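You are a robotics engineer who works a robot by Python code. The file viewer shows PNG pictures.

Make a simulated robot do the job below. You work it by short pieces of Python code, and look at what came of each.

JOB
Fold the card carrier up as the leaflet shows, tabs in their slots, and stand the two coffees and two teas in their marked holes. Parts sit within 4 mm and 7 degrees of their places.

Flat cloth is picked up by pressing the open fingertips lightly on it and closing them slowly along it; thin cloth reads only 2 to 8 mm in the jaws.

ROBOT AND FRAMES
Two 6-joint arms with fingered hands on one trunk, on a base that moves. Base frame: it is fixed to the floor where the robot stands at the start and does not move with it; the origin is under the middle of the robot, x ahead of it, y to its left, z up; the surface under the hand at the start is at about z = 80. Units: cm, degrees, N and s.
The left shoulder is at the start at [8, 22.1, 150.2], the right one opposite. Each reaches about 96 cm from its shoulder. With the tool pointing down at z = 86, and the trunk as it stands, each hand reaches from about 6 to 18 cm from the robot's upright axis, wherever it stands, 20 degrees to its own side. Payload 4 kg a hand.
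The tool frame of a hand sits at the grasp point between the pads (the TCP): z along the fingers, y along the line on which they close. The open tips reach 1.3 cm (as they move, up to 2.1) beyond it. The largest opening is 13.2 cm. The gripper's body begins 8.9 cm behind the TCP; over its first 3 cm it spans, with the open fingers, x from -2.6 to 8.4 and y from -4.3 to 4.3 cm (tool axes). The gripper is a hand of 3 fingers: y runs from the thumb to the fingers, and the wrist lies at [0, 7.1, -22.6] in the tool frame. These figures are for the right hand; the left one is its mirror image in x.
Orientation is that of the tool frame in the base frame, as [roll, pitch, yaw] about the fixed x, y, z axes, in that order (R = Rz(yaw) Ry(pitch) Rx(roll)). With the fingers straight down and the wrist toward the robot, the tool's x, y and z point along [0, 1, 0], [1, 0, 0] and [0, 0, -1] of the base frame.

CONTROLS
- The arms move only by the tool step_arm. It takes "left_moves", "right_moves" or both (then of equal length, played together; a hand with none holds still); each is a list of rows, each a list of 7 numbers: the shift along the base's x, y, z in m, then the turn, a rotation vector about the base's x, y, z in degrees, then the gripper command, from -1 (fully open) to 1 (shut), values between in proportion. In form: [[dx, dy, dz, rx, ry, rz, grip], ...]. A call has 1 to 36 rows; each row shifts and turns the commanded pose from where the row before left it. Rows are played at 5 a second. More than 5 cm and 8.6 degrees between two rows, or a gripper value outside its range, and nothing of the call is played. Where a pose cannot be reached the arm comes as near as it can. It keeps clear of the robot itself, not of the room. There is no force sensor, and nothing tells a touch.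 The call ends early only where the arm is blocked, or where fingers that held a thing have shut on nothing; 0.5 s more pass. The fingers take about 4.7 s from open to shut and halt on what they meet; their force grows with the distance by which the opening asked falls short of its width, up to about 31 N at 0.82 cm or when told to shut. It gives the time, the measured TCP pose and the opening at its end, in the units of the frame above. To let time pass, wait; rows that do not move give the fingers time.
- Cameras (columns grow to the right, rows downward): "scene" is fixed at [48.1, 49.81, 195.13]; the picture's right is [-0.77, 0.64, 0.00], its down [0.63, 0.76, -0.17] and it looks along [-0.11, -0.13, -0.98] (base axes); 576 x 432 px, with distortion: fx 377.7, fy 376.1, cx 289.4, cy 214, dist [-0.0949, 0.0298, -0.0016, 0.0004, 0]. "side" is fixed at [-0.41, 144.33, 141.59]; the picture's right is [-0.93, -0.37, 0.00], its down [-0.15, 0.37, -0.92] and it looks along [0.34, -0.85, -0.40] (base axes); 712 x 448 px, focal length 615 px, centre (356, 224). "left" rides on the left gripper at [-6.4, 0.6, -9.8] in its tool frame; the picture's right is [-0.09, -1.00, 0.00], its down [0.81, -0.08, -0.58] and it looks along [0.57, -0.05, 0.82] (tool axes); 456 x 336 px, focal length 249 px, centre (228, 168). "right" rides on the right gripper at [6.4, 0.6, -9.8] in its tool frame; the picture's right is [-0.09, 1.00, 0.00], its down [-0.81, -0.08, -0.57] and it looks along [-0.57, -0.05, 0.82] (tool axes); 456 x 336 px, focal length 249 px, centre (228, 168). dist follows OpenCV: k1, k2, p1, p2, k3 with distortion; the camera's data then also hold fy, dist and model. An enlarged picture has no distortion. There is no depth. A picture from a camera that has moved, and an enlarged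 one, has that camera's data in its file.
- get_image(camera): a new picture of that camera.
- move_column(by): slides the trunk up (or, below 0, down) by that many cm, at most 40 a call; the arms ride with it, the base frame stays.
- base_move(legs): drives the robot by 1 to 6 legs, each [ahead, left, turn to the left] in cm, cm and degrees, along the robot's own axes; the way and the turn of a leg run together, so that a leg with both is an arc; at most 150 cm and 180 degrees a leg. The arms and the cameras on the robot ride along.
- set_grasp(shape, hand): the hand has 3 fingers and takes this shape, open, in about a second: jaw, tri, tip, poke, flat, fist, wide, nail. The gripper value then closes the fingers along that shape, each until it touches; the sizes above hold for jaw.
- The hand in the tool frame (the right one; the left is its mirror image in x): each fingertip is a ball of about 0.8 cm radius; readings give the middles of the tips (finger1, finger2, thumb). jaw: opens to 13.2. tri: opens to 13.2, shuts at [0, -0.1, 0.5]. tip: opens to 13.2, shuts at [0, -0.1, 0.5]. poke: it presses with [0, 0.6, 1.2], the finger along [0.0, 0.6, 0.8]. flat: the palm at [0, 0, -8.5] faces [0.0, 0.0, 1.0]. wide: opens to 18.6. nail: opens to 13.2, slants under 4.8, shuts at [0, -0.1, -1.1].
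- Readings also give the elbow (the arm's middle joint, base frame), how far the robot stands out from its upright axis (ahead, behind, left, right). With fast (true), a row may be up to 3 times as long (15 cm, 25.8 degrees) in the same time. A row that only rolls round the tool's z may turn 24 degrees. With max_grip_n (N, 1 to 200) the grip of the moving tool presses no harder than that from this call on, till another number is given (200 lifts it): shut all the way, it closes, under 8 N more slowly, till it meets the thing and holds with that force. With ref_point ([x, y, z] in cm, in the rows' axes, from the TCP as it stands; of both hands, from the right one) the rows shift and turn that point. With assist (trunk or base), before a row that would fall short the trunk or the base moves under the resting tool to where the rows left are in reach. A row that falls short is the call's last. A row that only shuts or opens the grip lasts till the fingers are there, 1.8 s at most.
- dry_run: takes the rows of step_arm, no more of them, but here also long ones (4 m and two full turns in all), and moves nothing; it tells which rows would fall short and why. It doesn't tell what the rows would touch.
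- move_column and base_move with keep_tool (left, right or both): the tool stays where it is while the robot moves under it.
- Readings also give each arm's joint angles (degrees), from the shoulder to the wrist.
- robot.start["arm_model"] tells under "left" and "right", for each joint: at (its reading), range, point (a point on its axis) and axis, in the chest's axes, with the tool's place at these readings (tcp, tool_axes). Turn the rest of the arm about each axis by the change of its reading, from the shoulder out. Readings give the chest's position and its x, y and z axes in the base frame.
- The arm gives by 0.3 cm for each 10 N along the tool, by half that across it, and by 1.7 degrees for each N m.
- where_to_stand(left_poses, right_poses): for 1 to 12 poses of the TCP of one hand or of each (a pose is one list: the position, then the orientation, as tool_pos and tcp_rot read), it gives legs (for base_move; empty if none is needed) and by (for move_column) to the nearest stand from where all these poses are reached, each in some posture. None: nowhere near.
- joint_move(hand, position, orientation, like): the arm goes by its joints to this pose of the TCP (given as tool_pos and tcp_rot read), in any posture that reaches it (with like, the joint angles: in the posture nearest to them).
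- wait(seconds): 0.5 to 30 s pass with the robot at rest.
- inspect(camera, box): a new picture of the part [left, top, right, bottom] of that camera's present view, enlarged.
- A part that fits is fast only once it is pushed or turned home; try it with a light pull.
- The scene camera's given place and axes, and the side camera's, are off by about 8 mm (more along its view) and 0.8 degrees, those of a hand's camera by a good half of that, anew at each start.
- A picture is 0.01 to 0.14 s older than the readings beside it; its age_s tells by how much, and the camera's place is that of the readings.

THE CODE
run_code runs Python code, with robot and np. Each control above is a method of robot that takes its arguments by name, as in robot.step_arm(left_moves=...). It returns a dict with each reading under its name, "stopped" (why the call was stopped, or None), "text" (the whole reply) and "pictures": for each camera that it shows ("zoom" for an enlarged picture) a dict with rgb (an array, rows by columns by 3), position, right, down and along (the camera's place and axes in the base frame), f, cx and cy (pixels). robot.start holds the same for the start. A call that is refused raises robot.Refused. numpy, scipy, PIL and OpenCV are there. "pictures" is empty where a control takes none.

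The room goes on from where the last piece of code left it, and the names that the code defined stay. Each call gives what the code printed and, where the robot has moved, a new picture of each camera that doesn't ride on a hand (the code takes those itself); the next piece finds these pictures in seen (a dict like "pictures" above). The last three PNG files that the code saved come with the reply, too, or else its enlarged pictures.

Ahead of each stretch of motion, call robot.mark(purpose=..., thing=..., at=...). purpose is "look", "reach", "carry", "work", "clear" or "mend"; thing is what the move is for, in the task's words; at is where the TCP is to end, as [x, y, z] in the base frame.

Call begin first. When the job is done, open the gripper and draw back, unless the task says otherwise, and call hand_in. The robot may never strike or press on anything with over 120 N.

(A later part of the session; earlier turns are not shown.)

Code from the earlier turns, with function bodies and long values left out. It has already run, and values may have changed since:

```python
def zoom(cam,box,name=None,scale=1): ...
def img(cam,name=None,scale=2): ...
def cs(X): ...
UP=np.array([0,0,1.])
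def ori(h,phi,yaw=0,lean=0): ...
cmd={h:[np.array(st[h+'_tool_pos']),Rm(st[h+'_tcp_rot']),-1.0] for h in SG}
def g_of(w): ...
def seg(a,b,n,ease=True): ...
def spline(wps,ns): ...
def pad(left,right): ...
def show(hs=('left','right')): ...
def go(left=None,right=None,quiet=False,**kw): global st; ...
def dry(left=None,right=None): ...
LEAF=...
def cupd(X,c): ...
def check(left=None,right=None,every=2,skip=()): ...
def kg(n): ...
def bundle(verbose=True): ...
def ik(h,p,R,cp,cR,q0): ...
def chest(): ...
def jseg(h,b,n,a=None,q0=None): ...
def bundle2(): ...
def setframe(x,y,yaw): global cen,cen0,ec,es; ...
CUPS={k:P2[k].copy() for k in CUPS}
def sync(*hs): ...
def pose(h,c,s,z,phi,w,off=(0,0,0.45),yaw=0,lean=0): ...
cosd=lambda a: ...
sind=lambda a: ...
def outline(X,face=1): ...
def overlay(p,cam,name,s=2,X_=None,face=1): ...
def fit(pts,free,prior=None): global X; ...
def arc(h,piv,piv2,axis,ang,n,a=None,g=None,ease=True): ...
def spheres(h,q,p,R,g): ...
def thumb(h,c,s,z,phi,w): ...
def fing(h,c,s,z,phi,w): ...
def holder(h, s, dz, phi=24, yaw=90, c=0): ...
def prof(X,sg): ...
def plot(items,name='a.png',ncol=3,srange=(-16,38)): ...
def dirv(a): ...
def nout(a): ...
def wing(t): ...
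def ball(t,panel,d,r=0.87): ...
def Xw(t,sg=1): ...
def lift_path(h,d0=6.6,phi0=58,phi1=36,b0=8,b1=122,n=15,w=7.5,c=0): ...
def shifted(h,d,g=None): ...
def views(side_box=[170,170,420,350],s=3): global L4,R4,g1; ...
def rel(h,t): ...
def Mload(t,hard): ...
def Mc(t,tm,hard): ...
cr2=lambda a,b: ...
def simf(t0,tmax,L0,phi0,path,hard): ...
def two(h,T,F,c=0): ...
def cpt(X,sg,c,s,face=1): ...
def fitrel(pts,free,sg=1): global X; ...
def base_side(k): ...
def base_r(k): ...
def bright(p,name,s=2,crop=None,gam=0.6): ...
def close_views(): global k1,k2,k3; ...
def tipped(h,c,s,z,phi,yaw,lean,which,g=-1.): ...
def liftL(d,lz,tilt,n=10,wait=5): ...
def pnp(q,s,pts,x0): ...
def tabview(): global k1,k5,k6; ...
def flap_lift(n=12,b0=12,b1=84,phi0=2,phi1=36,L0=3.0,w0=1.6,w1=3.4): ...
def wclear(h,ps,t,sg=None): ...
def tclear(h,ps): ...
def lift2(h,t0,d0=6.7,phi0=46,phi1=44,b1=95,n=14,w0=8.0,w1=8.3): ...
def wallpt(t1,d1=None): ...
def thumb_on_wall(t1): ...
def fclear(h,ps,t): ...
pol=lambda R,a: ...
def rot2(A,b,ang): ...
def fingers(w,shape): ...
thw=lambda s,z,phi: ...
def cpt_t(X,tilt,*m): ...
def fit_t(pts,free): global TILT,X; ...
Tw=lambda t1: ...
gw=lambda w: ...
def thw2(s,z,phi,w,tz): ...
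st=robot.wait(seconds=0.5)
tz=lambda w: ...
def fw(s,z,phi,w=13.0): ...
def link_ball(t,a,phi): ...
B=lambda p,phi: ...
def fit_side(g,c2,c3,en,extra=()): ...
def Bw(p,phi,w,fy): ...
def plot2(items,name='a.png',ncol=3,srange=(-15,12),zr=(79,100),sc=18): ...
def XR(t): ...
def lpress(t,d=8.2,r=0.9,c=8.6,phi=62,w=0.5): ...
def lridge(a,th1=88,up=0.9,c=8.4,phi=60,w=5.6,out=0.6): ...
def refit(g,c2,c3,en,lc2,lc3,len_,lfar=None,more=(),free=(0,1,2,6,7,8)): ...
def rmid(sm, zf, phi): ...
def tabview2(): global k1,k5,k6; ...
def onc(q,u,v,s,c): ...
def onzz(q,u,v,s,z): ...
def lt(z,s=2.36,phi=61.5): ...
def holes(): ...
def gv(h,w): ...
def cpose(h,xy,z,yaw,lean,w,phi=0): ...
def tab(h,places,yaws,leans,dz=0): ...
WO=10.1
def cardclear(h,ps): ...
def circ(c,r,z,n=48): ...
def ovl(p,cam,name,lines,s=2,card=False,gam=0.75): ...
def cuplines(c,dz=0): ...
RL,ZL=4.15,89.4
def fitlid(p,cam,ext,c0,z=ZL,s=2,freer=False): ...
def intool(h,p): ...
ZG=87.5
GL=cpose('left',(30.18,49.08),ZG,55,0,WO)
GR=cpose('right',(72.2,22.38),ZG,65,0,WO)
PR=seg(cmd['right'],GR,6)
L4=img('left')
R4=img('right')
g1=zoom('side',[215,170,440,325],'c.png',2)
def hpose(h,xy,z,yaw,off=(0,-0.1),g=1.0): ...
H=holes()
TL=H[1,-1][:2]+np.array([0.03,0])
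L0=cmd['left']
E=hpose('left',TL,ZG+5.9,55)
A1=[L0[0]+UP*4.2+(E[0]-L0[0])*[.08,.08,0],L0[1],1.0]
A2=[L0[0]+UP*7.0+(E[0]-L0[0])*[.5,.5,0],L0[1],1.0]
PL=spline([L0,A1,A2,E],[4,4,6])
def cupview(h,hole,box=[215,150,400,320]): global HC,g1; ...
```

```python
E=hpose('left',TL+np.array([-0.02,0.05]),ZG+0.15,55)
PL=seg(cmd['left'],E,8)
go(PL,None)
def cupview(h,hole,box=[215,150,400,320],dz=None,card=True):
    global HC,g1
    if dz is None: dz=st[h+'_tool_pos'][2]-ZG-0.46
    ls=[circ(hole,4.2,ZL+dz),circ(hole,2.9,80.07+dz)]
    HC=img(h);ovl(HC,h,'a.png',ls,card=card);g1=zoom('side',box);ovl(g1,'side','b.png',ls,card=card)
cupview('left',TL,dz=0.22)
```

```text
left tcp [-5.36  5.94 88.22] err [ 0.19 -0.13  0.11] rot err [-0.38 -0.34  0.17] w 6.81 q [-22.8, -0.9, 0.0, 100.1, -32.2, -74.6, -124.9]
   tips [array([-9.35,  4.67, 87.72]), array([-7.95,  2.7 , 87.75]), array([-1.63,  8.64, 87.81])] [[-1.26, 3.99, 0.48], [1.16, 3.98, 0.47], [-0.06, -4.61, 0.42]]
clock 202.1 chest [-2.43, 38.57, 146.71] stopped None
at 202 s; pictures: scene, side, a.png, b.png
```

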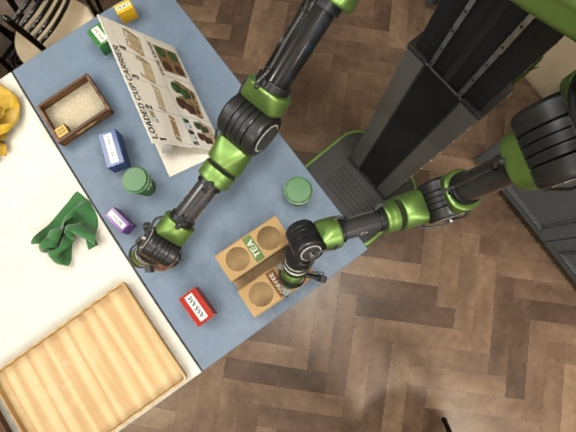

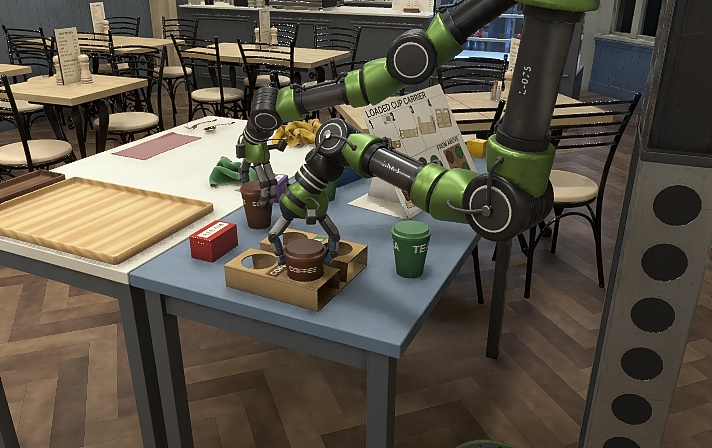

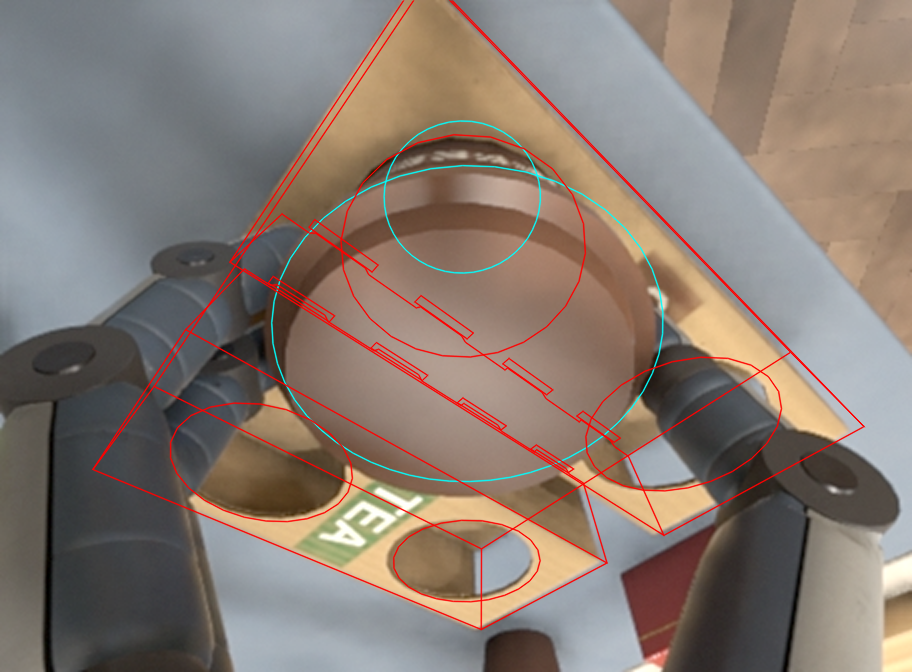

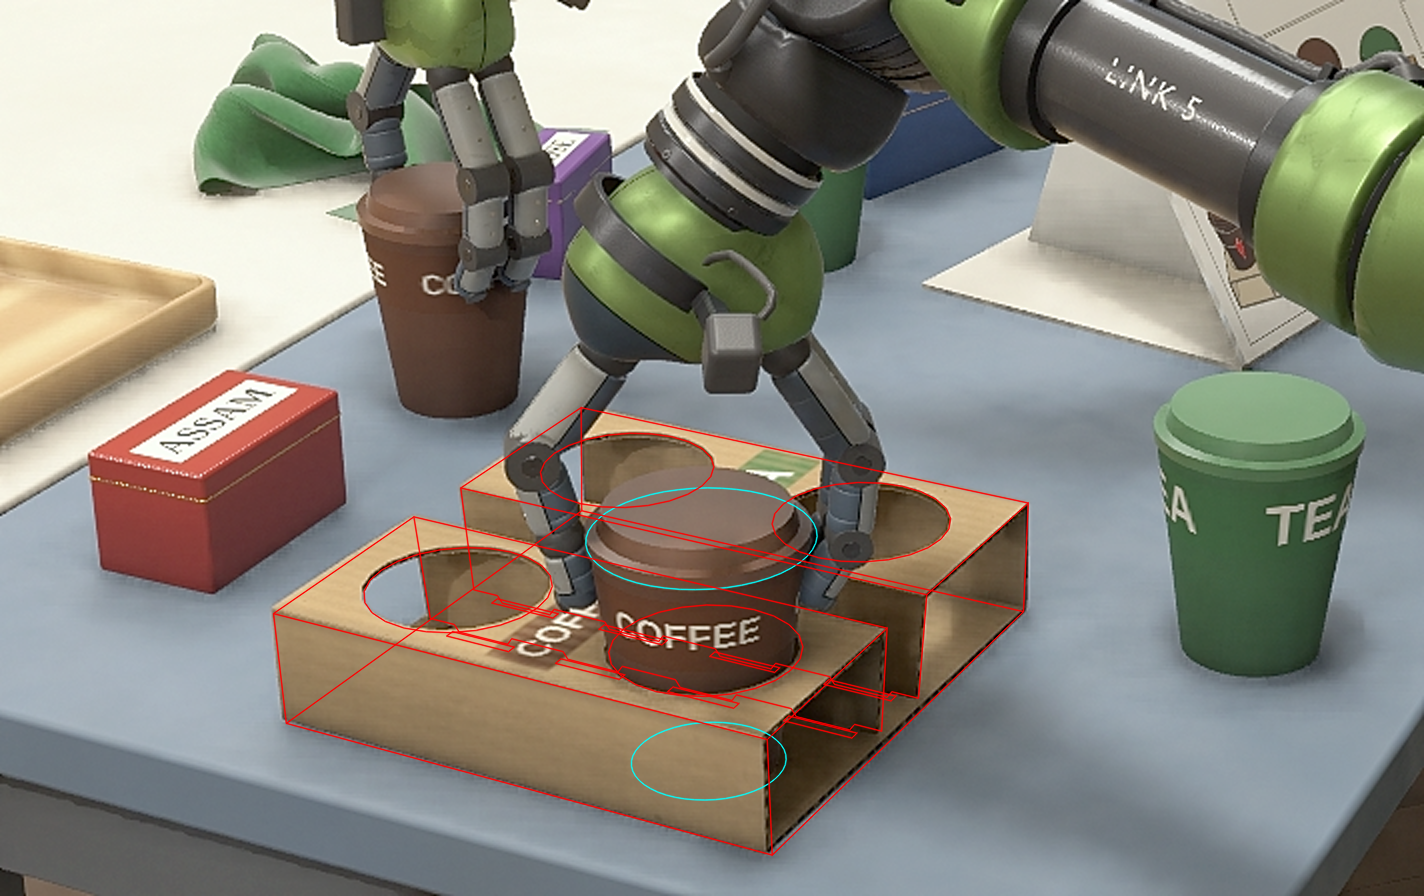

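```python
CUPS['cofNear']=np.r_[TL,90.7]
L0=shifted('left',np.zeros(3),g_of(10))
A1=[L0[0]+UP*5.5,L0[1],L0[2]];A2=[np.array([46,75,107.]),ori('left',0,55,10),L0[2]]
PL=spline([L0,A1,A2],[4,11])
TF=H[1,1][:2]+np.array([0.12,-0.05])
R0=cmd['right'];E=hpose('right',TF,ZG+5.9,50,off=(0,-0.12))
B1=[R0[0]+UP*4.5+(E[0]-R0[0])*[.04,.04,0],ori('right',0,64),1.0];B2=[R0[0]+UP*7.5+(E[0]-R0[0])*[.42,.42,0],ori('right',0,58),1.0]
PR=[R0]*2+spline([R0,B1,B2,E],[4,5,9])
check(PL,PR,1,skip=('cofFar',));dry(PL,PR)
check(None,[hpose('right',TF,ZG+0.15,50,g=gw(9.6))],skip=('cofFar',))
```

```text
{'left ik': (-0.0, 19), 'left leaflet': (39.8, (0, 'wrist')), 'left cups': (1.0, (1, 'dist', 'cofNear')), 'right ik': (-0.0, 19), 'right leaflet': (18.5, (1, 'fore')), 'right cups': (5.4, (19, 'dist', 'cofNear')), 'arms': (13.1, (3, 'wrist', 'elbow'))}
{'left': array([  20.,    0.,    0.,  130.,   -3.,  -82., -169.]), 'right': array([-39.,  37.,   0.,  56., -40., -88., -97.])}
left 20 max step 3.7711142232526877 0.9090909090909121
right 20 max step 2.895592407785392 1.200000000000008
every row is in reach
left fingertips at the last pose, as now bent (base frame): [[42.1, 73.9, 105.8], [43.2, 71.9, 106.0], [50.0, 77.2, 107.3]]
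right fingertips at the last pose, as now bent (base frame): [[53.5, 50.7, 93.4], [55.3, 52.3, 93.4], [60.4, 45.5, 93.6]]
{'left ik': (-0.0, 0), 'left leaflet': (39.6, (0, 'wrist')), 'left cups': (-3.7, (0, 'dist', 'cofNear')), 'right ik': (-0.0, 0), 'right leaflet': (34.3, (0, 'elbow')), 'right cups': (1.4, (0, 'mid', 'cofNear')), 'arms': (-5.4, (0, 'wrist', 'fore'))}
{'left': array([ -23.,   -1.,    0.,  100.,  -32.,  -75., -125.]), 'right': array([-39.,  39.,   0.,  41., -41., -79., -89.])}
at 202 s; pictures: scene, side
```

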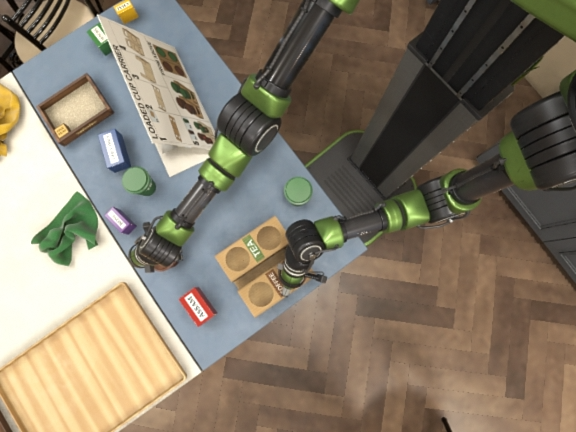

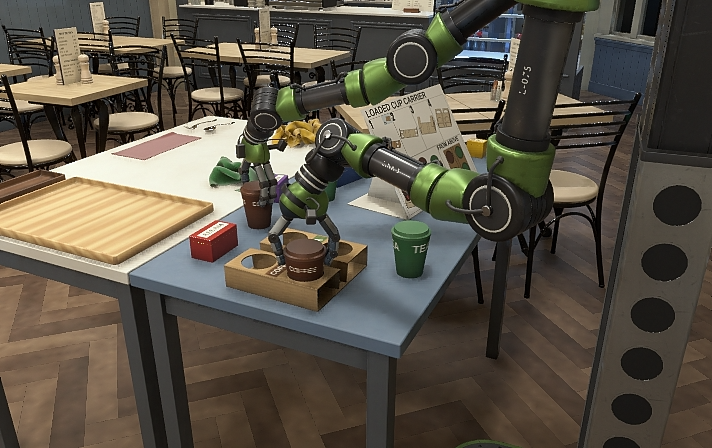

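```python
A2=[np.array([46,75,107.]),ori('left',0,38,10),L0[2]]
PL=spline([L0,A1,A2],[4,11])
robot.mark(purpose='clear',thing='coffee',at=[float(v) for v in A2[0]])
go([L0],None)
assert st['left_gripper_width']>9.5
robot.mark(purpose='carry',thing='second coffee',at=[float(v) for v in hpose('right',TF,ZG+0.15,50)[0]])
go(PL,PR)
cupview('right',H[1,1])
```

```text
left tcp [-5.51  5.89 88.02] err [ 0.04 -0.17 -0.09] rot err [-0.35 -0.2   0.17] w 9.93 q [-22.9, -0.9, 0.0, 99.9, -32.3, -74.4, -124.7]
   tips [array([-10.94,   3.47,  87.45]), array([-9.53,  1.63, 87.47]), array([-0.68,  9.27, 87.61])] [[-1.16, 5.83, 0.56], [1.16, 5.74, 0.56], [0.01, -5.9, 0.41]]
clock 203.3 chest [-2.44, 38.57, 146.7] stopped None
left tcp [ -7.81  31.43 107.09] err [0.19 0.03 0.09] rot err [-0.16 -0.17 -0.1 ] w 9.94 q [16.7, 1.5, 0.0, 129.0, -16.0, -85.8, -152.1]
   tips [array([-12.16,  27.66, 105.75]), array([-10.3 ,  26.2 , 106.09]), array([ -4.15,  36.07, 107.32])] [[-1.23, 5.76, 0.56], [1.16, 5.74, 0.56], [0.01, -5.9, 0.41]]
right tcp [ 5.46  6.25 93.86] err [-0.05  0.16  0.  ] rot err [-0.35 -0.21  0.47] w 6.81 q [-38.7, 36.8, 0.0, 55.5, -40.2, -87.2, -96.7]
   tips [array([ 1.59,  7.95, 93.3 ]), array([ 3.16,  9.77, 93.31]), array([ 8.96,  3.42, 93.46])] [[1.15, 4.07, 0.53], [-1.25, 4.02, 0.52], [-0.05, -4.5, 0.43]]
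clock 207.9 chest [-2.7, 38.59, 146.72] stopped None
at 208 s; pictures: scene, side, a.png, b.png
```

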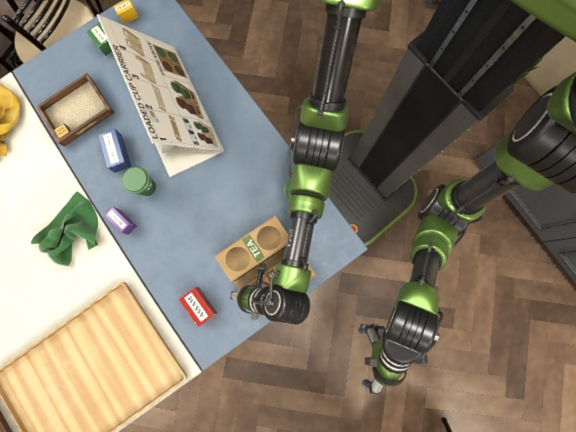

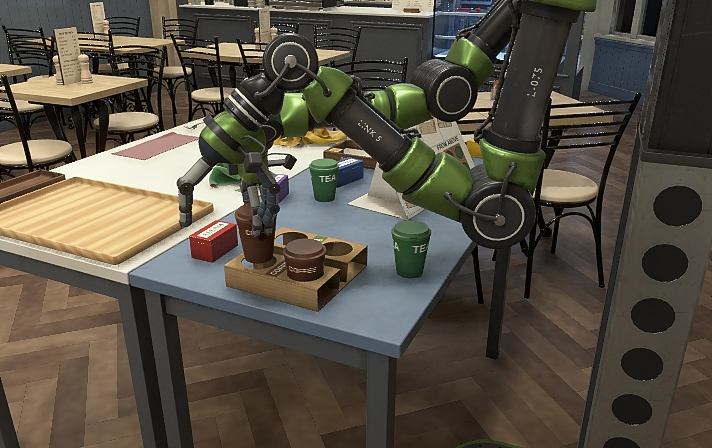

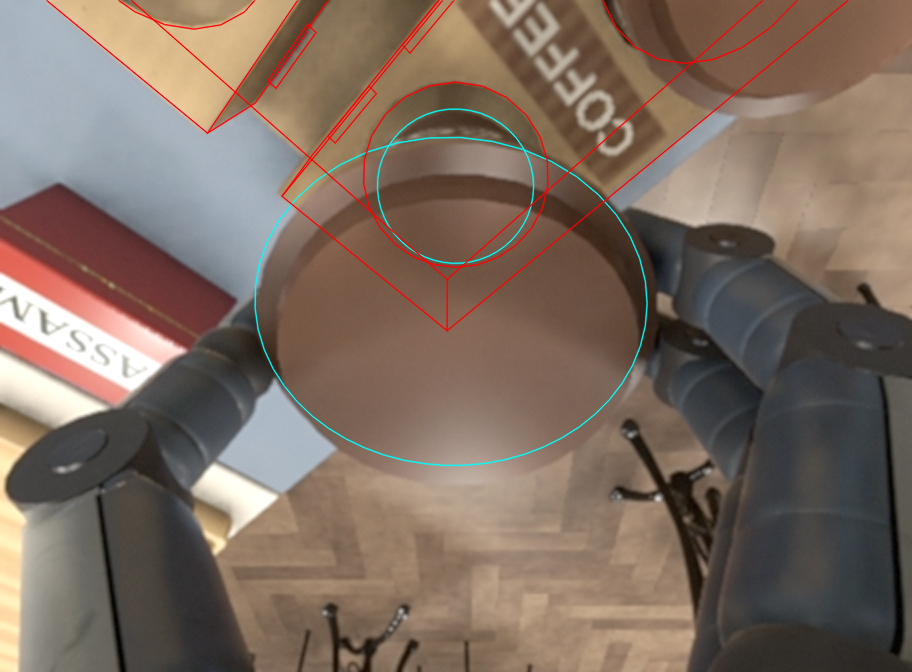

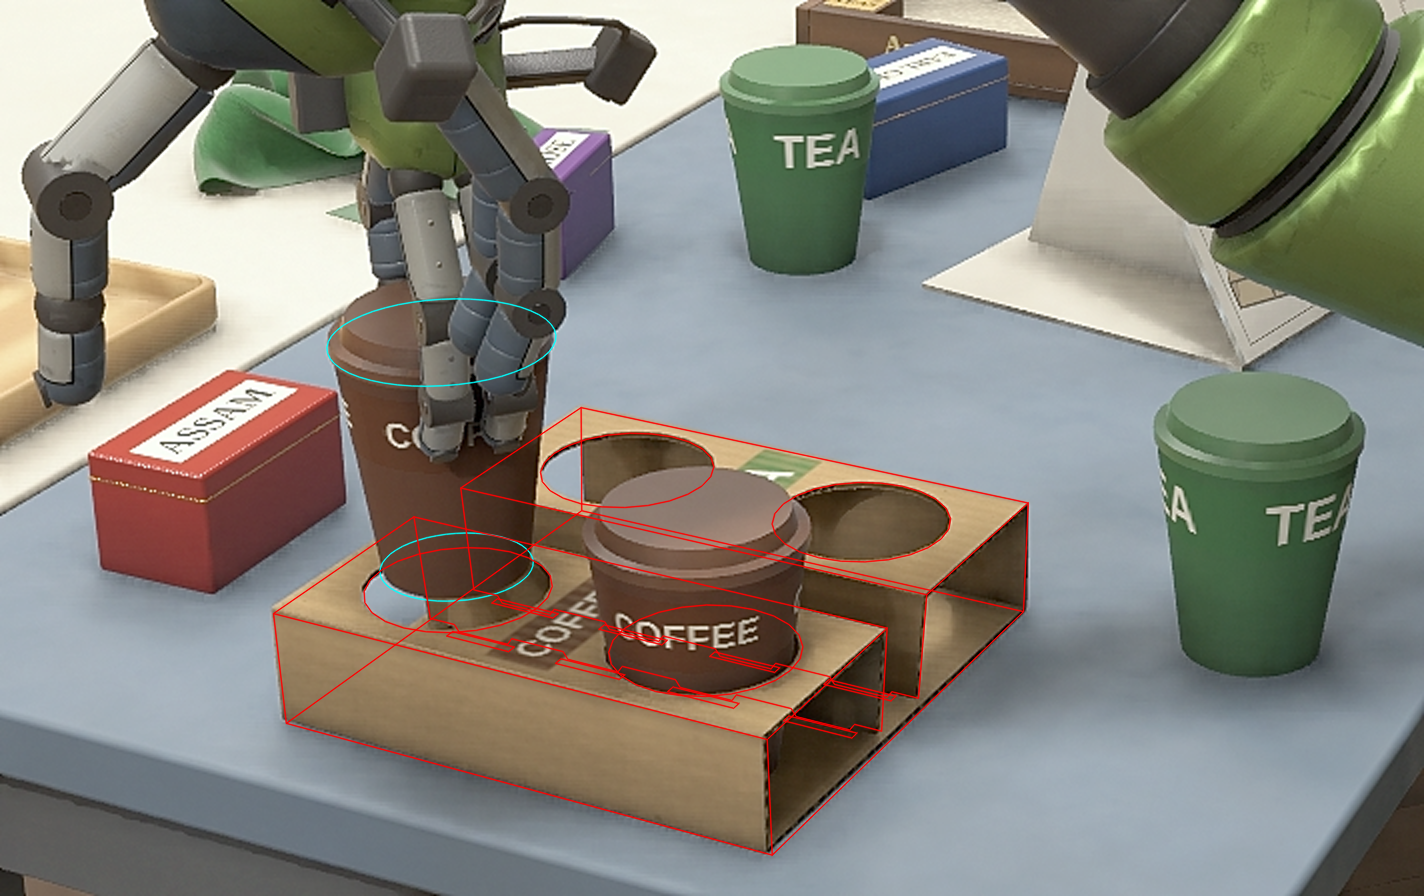

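```python
E=hpose('right',TF,ZG+0.15,50,off=(-0.03,-0.02))
go(None,seg(cmd['right'],E,8))
cupview('right',H[1,1],dz=0.22)
```

```text
right tcp [ 5.54  6.07 88.22] err [-0.04  0.07  0.11] rot err [-0.14 -0.28  0.07] w 6.81 q [-38.5, 39.1, 0.0, 41.9, -41.0, -78.6, -88.9]
   tips [array([ 1.68,  7.8 , 87.67]), array([ 3.26,  9.61, 87.68]), array([ 9.02,  3.22, 87.81])] [[1.15, 4.07, 0.53], [-1.25, 4.02, 0.52], [-0.05, -4.5, 0.43]]
clock 209.7 chest [-2.69, 38.6, 146.72] stopped None
at 210 s; pictures: scene, side, a.png, b.png
```

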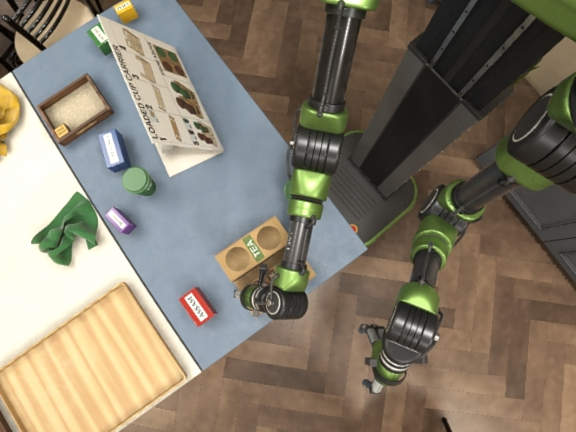

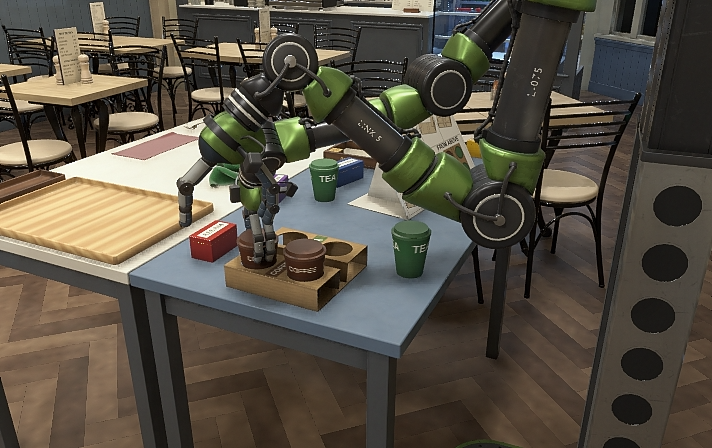

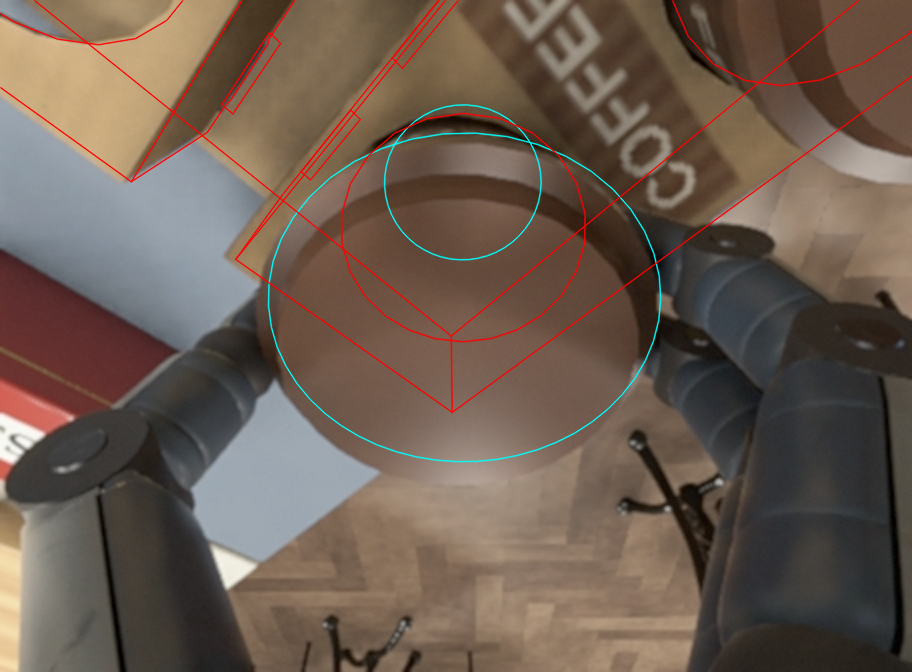

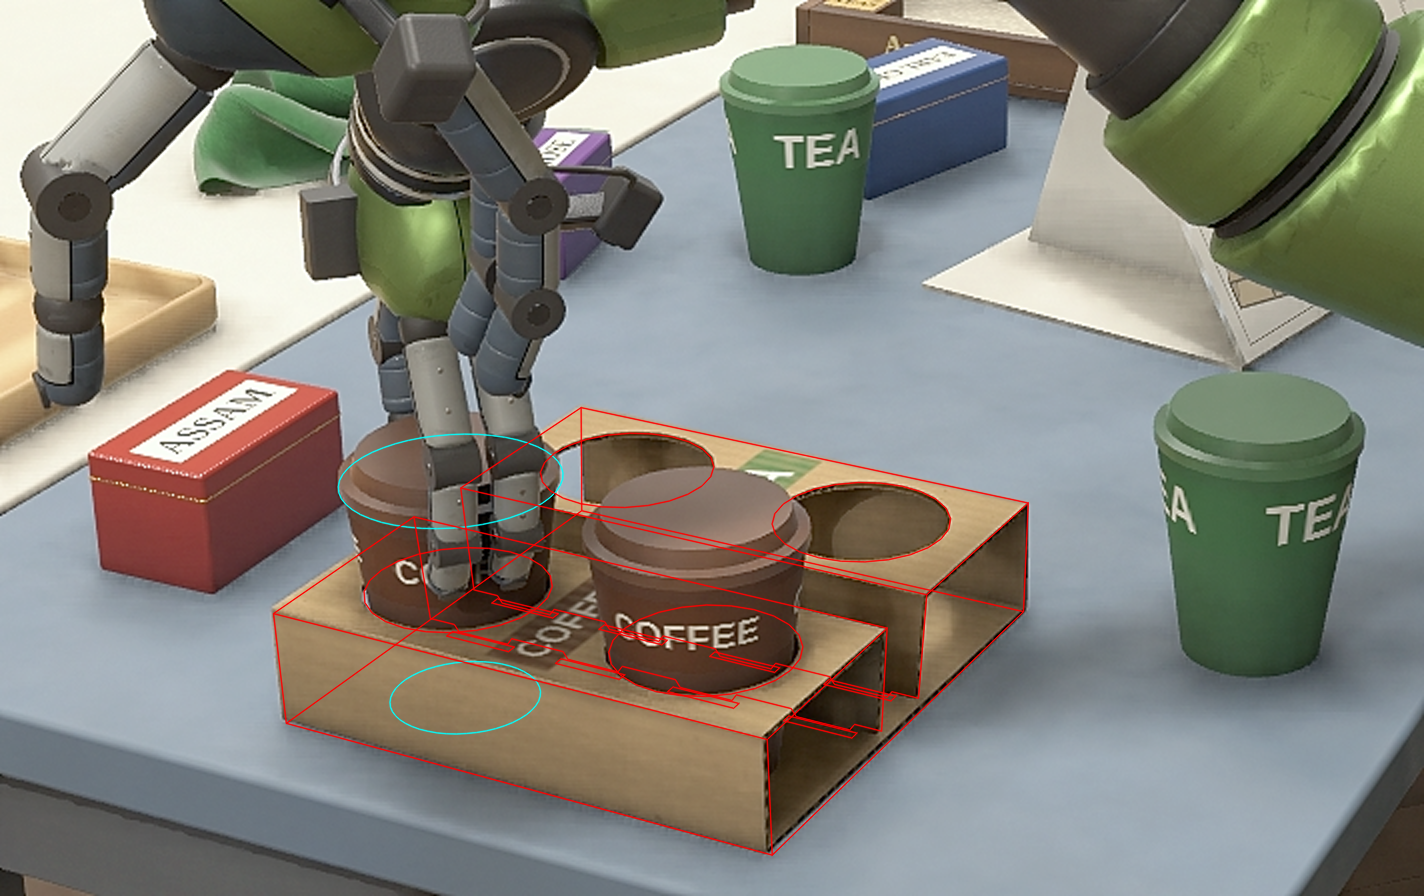

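```python
CUPS['cofFar']=np.r_[TF,90.7]
print(LEAF.min(0),LEAF.max(0),len(LEAF))
for yaw in (-10,0,10,20,35):
    print(yaw);check(None,seg(cmd['right'],cpose('right',CUPS['teaFar'],93.5,yaw,0,WO),4)[2:]+[cpose('right',CUPS['teaFar'],ZG,yaw,0,WO)],1,skip=('teaFar',))
g1=zoom('side',[290,60,500,230]);ovl(g1,'side','b.png',[np.array([p,p+0.1]) for p in LEAF]+cuplines(CUPS['teaFar']))
z1=zoom('scene',[85,70,235,240]);ovl(z1,'scene','a.png',[np.array([p,p+0.1]) for p in LEAF]+cuplines(CUPS['teaFar']))
```

```text
[ 28.6 -36.7  80. ] [ 52.8   4.9 106.6] 750
-10
{'left ik': (-0.0, 2), 'left leaflet': (61.8, (2, 'elbow')), 'left cups': (21.9, (0, 'dist', 'cofNear')), 'right ik': (-0.0, 2), 'right leaflet': (3.7, (1, 'cam')), 'right cups': (23.0, (0, 'elbow', 'teaNear')), 'arms': (33.7, (0, 'elbow', 'elbow'))}
{'left': array([  17.,    2.,    0.,  129.,  -16.,  -86., -152.]), 'right': array([  9.,  48.,   0.,  25., -40., -80., -74.])}
0
{'left ik': (-0.0, 2), 'left leaflet': (61.8, (2, 'elbow')), 'left cups': (21.9, (0, 'dist', 'cofNear')), 'right ik': (-0.0, 2), 'right leaflet': (3.7, (1, 'cam')), 'right cups': (22.2, (0, 'elbow', 'teaNear')), 'arms': (33.1, (0, 'elbow', 'elbow'))}
{'left': array([  17.,    2.,    0.,  129.,  -16.,  -86., -152.]), 'right': array([  9.,  42.,   0.,  35., -41., -78., -85.])}
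10
{'left ik': (-0.0, 2), 'left leaflet': (61.8, (2, 'elbow')), 'left cups': (21.9, (0, 'dist', 'cofNear')), 'right ik': (-0.0, 2), 'right leaflet': (3.9, (1, 'cam')), 'right cups': (21.6, (0, 'elbow', 'teaNear')), 'arms': (32.7, (0, 'elbow', 'elbow'))}
{'left': array([  17.,    2.,    0.,  129.,  -16.,  -86., -152.]), 'right': array([  9.,  38.,   0.,  43., -40., -74., -95.])}
20
{'left ik': (-0.0, 2), 'left leaflet': (61.8, (2, 'elbow')), 'left cups': (21.9, (0, 'dist', 'cofNear')), 'right ik': (-0.0, 2), 'right leaflet': (3.4, (2, 'fore')), 'right cups': (21.2, (0, 'elbow', 'teaNear')), 'arms': (32.3, (0, 'elbow', 'elbow'))}
{'left': array([  17.,    2.,    0.,  129.,  -16.,  -86., -152.]), 'right': array([  10.,   35.,    0.,   48.,  -39.,  -69., -105.])}
35
{'left ik': (-0.0, 2), 'left leaflet': (61.8, (2, 'elbow')), 'left cups': (21.9, (0, 'dist', 'cofNear')), 'right ik': (-0.0, 2), 'right leaflet': (2.5, (2, 'fore')), 'right cups': (20.7, (0, 'elbow', 'teaNear')), 'arms': (32.0, (0, 'elbow', 'elbow'))}
{'left': array([  17.,    2.,    0.,  129.,  -16.,  -86., -152.]), 'right': array([  11.,   32.,    0.,   54.,  -33.,  -62., -121.])}
at 210 s; pictures: b.png, a.png
```

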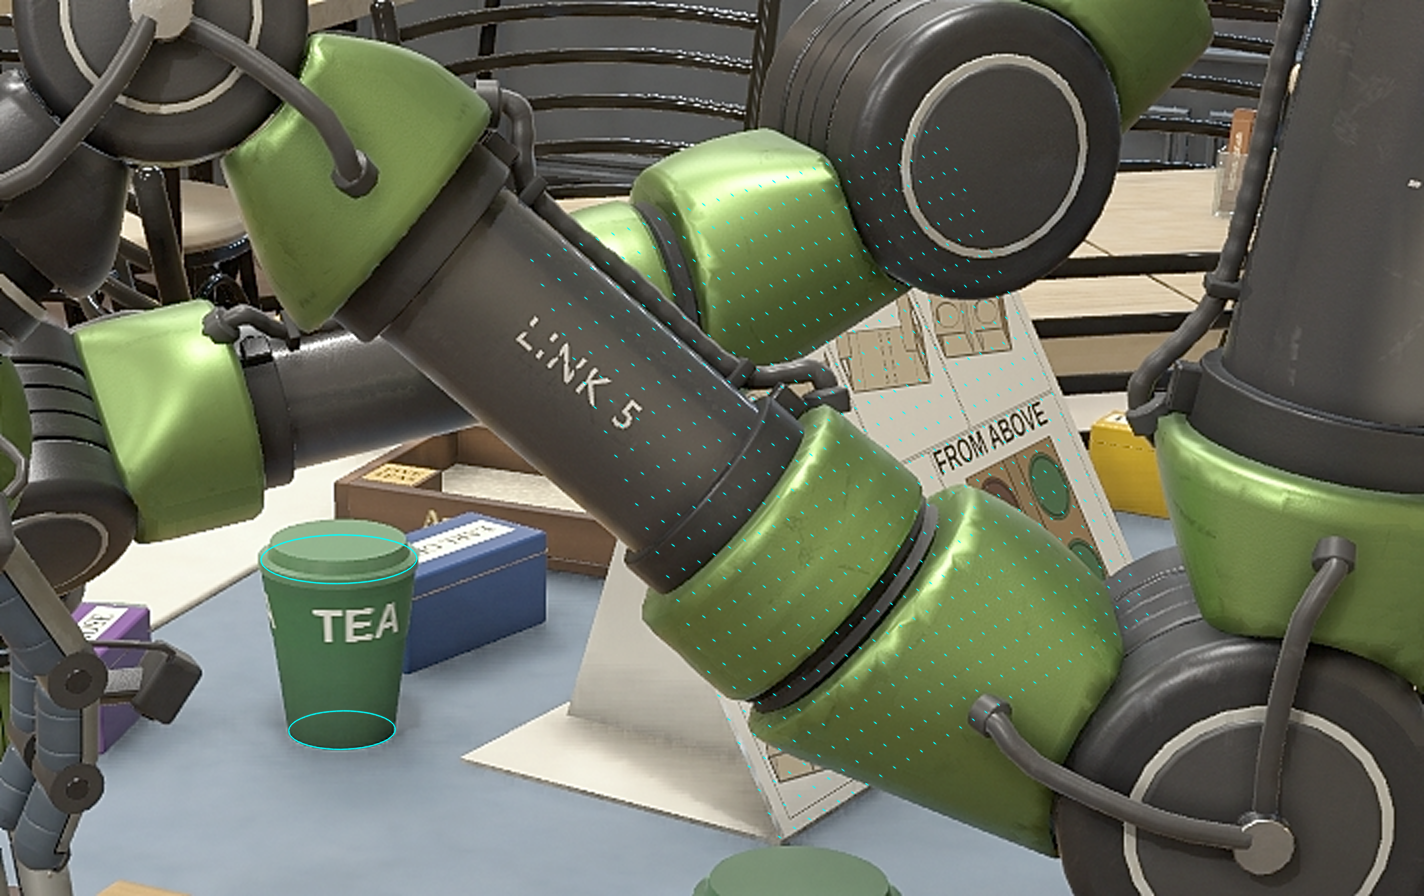

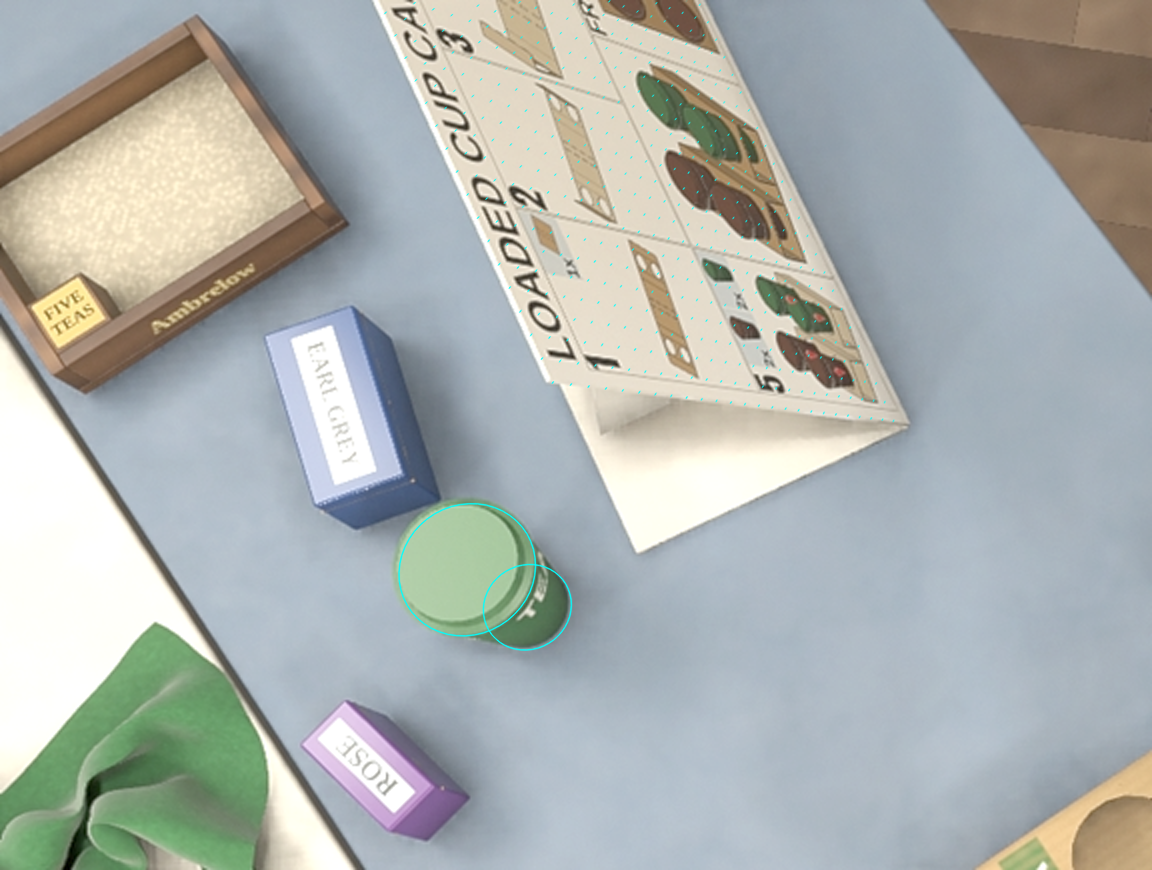

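```python
R0=shifted('right',np.zeros(3),gw(10.0))
B1=[R0[0]+UP*5.3,R0[1],R0[2]];B2=cpose('right',(65,16),95,20,0,10.0);B3=cpose('right',CUPS['teaFar']+[0,0.1,0],93.0,8,0,10.0)
PR=spline([R0,B1,B2,B3],[4,10,8])
check(None,PR,1);dry(None,PR)
robot.mark(purpose='clear',thing='second coffee',at=[float(v) for v in B1[0]])
go(None,[R0])
assert st['right_gripper_width']>9.4
robot.mark(purpose='reach',thing='tea',at=[float(v) for v in cpose('right',CUPS['teaFar'],ZG,8,0,10)[0]])
go(None,PR)
R4=img('right');ovl(R4,'right','a.png',[circ(st['right_tool_pos'],4.2,ZL)])
z1=zoom('scene',[85,70,255,240],'b.png',2)
g1=zoom('side',[215,150,400,320]);ovl(g1,'side','c.png',[circ(H[1,k],4.2,ZL+.22) for k in(1,-1)])
```

```text
{'left ik': (-0.0, 21), 'left leaflet': (61.8, (21, 'elbow')), 'left cups': (21.9, (0, 'dist', 'cofNear')), 'right ik': (-0.0, 21), 'right leaflet': (3.4, (18, 'cam')), 'right cups': (1.1, (1, 'dist', 'cofFar')), 'arms': (12.7, (0, 'mid', 'wrist'))}
{'left': array([  17.,    2.,    0.,  129.,  -16.,  -86., -152.]), 'right': array([   9.,   37.,    0.,   55.,  -39.,  -83., -101.])}
right 22 max step 4.502366744360456 3.000000000000007
every row is in reach
right fingertips at the last pose, as now bent (base frame): [[63.1, 3.8, 93.0], [65.5, 3.8, 93.0], [64.8, -4.7, 93.1]]
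right tcp [ 5.63  6.2  88.2 ] err [0.07 0.19 0.09] rot err [-0.14 -0.28 -0.03] w 10.0 q [-38.5, 39.0, 0.0, 42.0, -41.0, -78.6, -88.9]
   tips [array([ 0.42,  9.01, 87.71]), array([ 2.02, 10.77, 87.58]), array([10.16,  2.39, 87.81])] [[1.21, 5.8, 0.46], [-1.17, 5.71, 0.59], [0.01, -5.91, 0.42]]
clock 210.9 chest [-2.73, 38.59, 146.72] stopped None
right tcp [ 16.83 -41.91  93.57] err [-0.13  0.11  0.11] rot err [-0.28 -0.32  0.47] w 10.02 q [9.1, 35.7, 0.0, 56.8, -39.3, -83.5, -101.1]
   tips [array([ 14.78, -36.35,  93.07]), array([ 17.14, -35.93,  92.95]), array([ 17.69, -47.76,  93.18])] [[1.21, 5.8, 0.46], [-1.19, 5.87, 0.6], [0.01, -5.91, 0.42]]
clock 216.3 chest [-2.45, 38.47, 146.63] stopped None
at 216 s; pictures: scene, side, a.png, b.png, c.png
```

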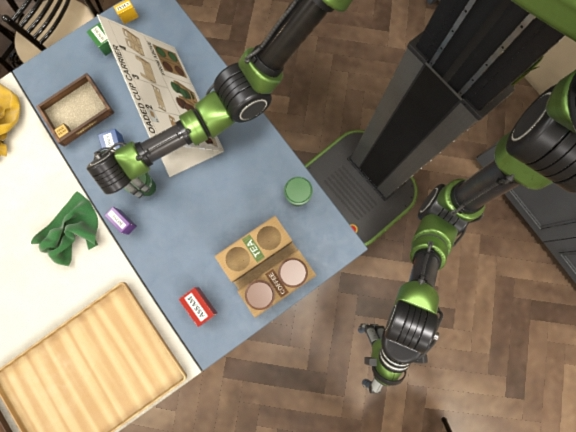

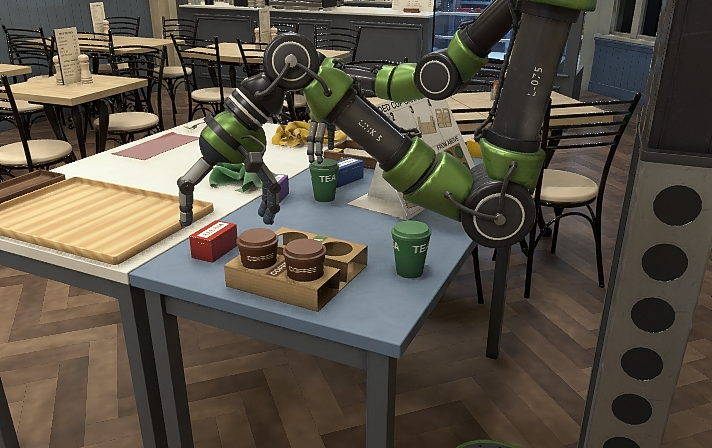

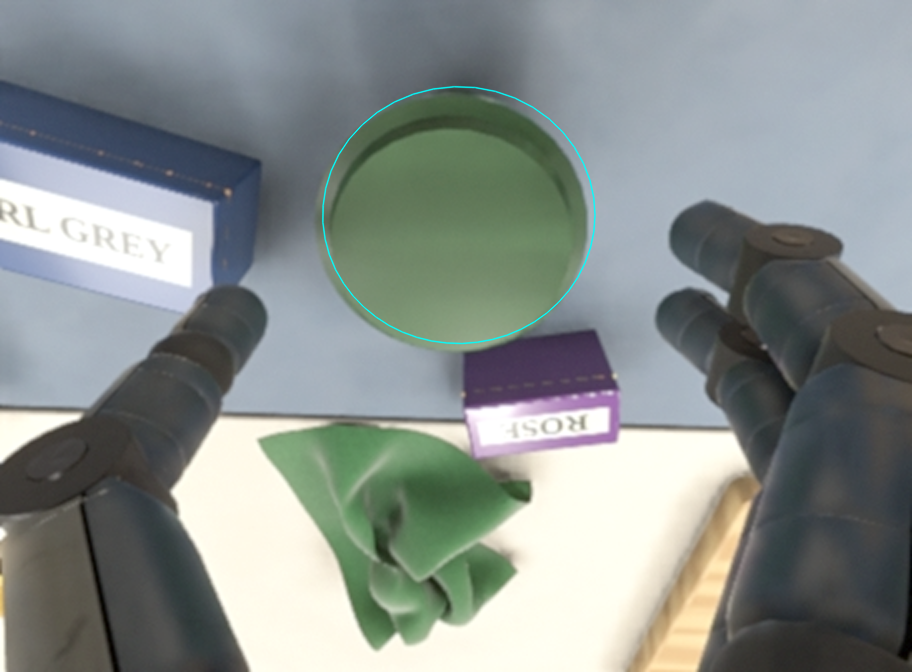

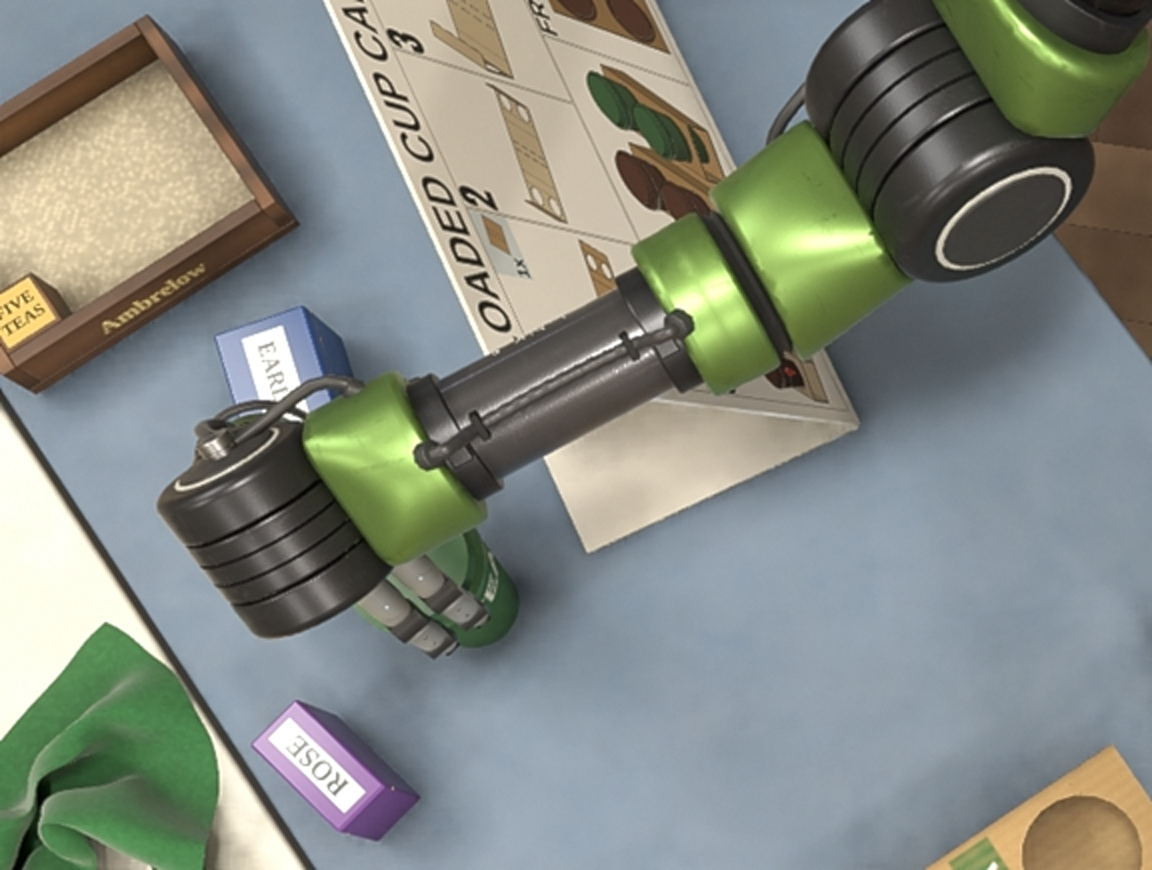

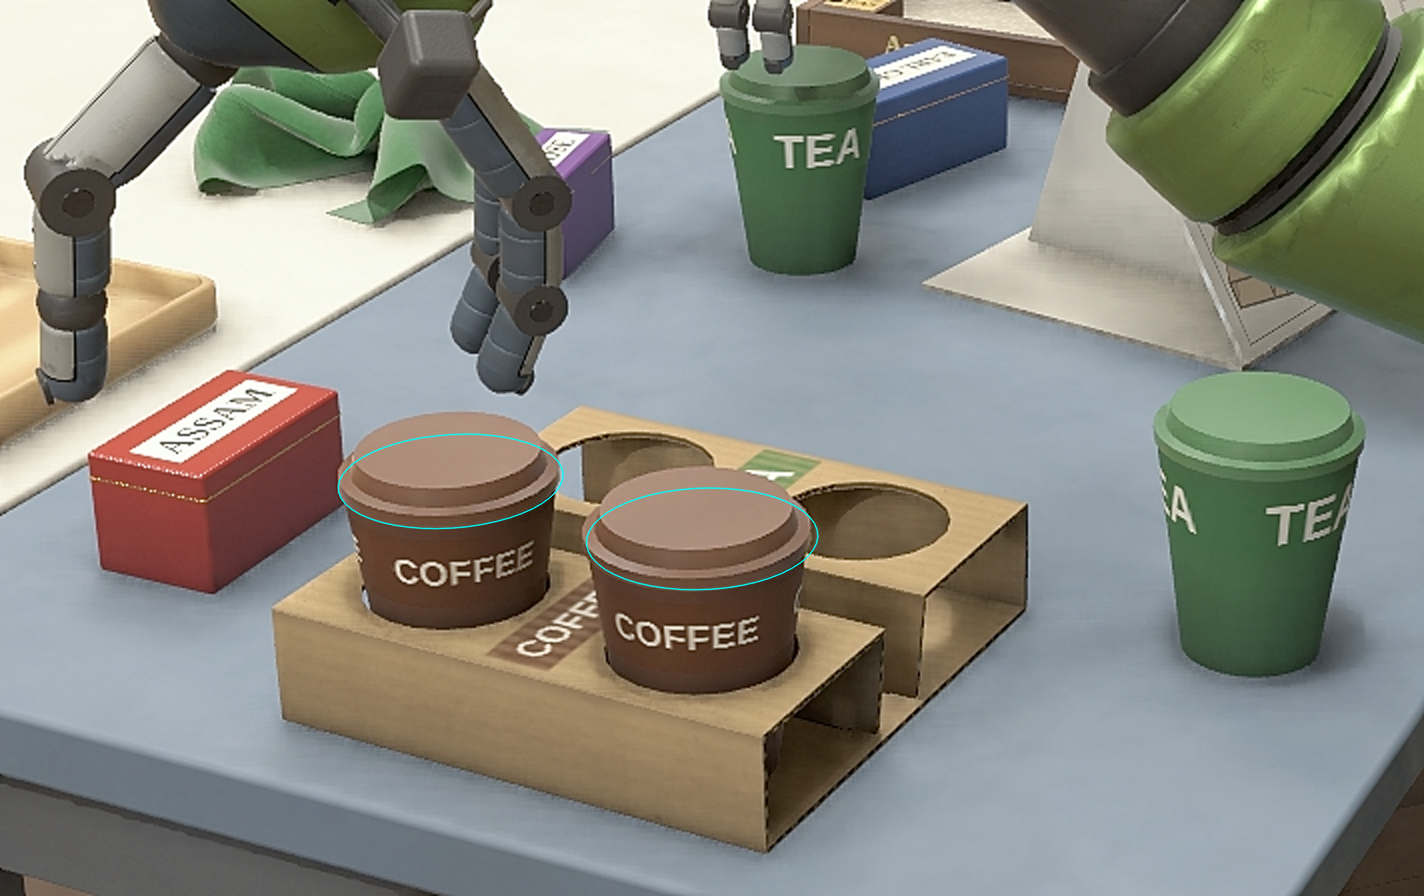

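```python
R_=cmd['right'][1]
G=[cmd['right'][0]+R_@np.array([-0.02,-0.3,0])-UP*(93.0-ZG),R_,cmd['right'][2]]
PR=seg(cmd['right'],G,6)
check(None,PR,1,skip=('teaFar',))
go(None,PR+[[G[0],G[1],1.0]],max_grip_n=10)
R4=img('right');ovl(R4,'right','a.png',[circ(st['right_tool_pos'],4.2,ZL)])
z1=zoom('scene',[205,205,325,325]);ovl(z1,'scene','b.png',[circ(H[1,k],4.2,ZL+.4) for k in(1,-1)],card=True)
g1=zoom('side',[270,60,460,230],'c.png',2)
```

```text
{'left ik': (-0.0, 5), 'left leaflet': (61.6, (0, 'elbow')), 'left cups': (21.9, (0, 'dist', 'cofNear')), 'right ik': (-0.0, 5), 'right leaflet': (4.0, (5, 'fore')), 'right cups': (25.3, (0, 'elbow', 'teaNear')), 'arms': (37.9, (0, 'elbow', 'elbow'))}
{'left': array([  17.,    2.,    0.,  129.,  -16.,  -86., -152.]), 'right': array([  9.,  39.,   0.,  43., -41., -75., -94.])}
right tcp [ 16.95 -42.25  87.94] err [-0.06  0.06 -0.02] rot err [-0.18 -0.31  0.47] w 6.82 q [9.3, 38.2, 0.0, 43.3, -40.6, -74.8, -94.1]
   tips [array([ 15.25, -38.27,  87.42]), array([ 17.53, -37.86,  87.49]), array([ 17.64, -46.61,  87.54])] [[1.1, 4.19, 0.5], [-1.21, 4.26, 0.44], [-0.03, -4.41, 0.42]]
clock 220.6 chest [-2.41, 38.45, 146.63] stopped None
at 221 s; pictures: scene, side, a.png, b.png, c.png
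```

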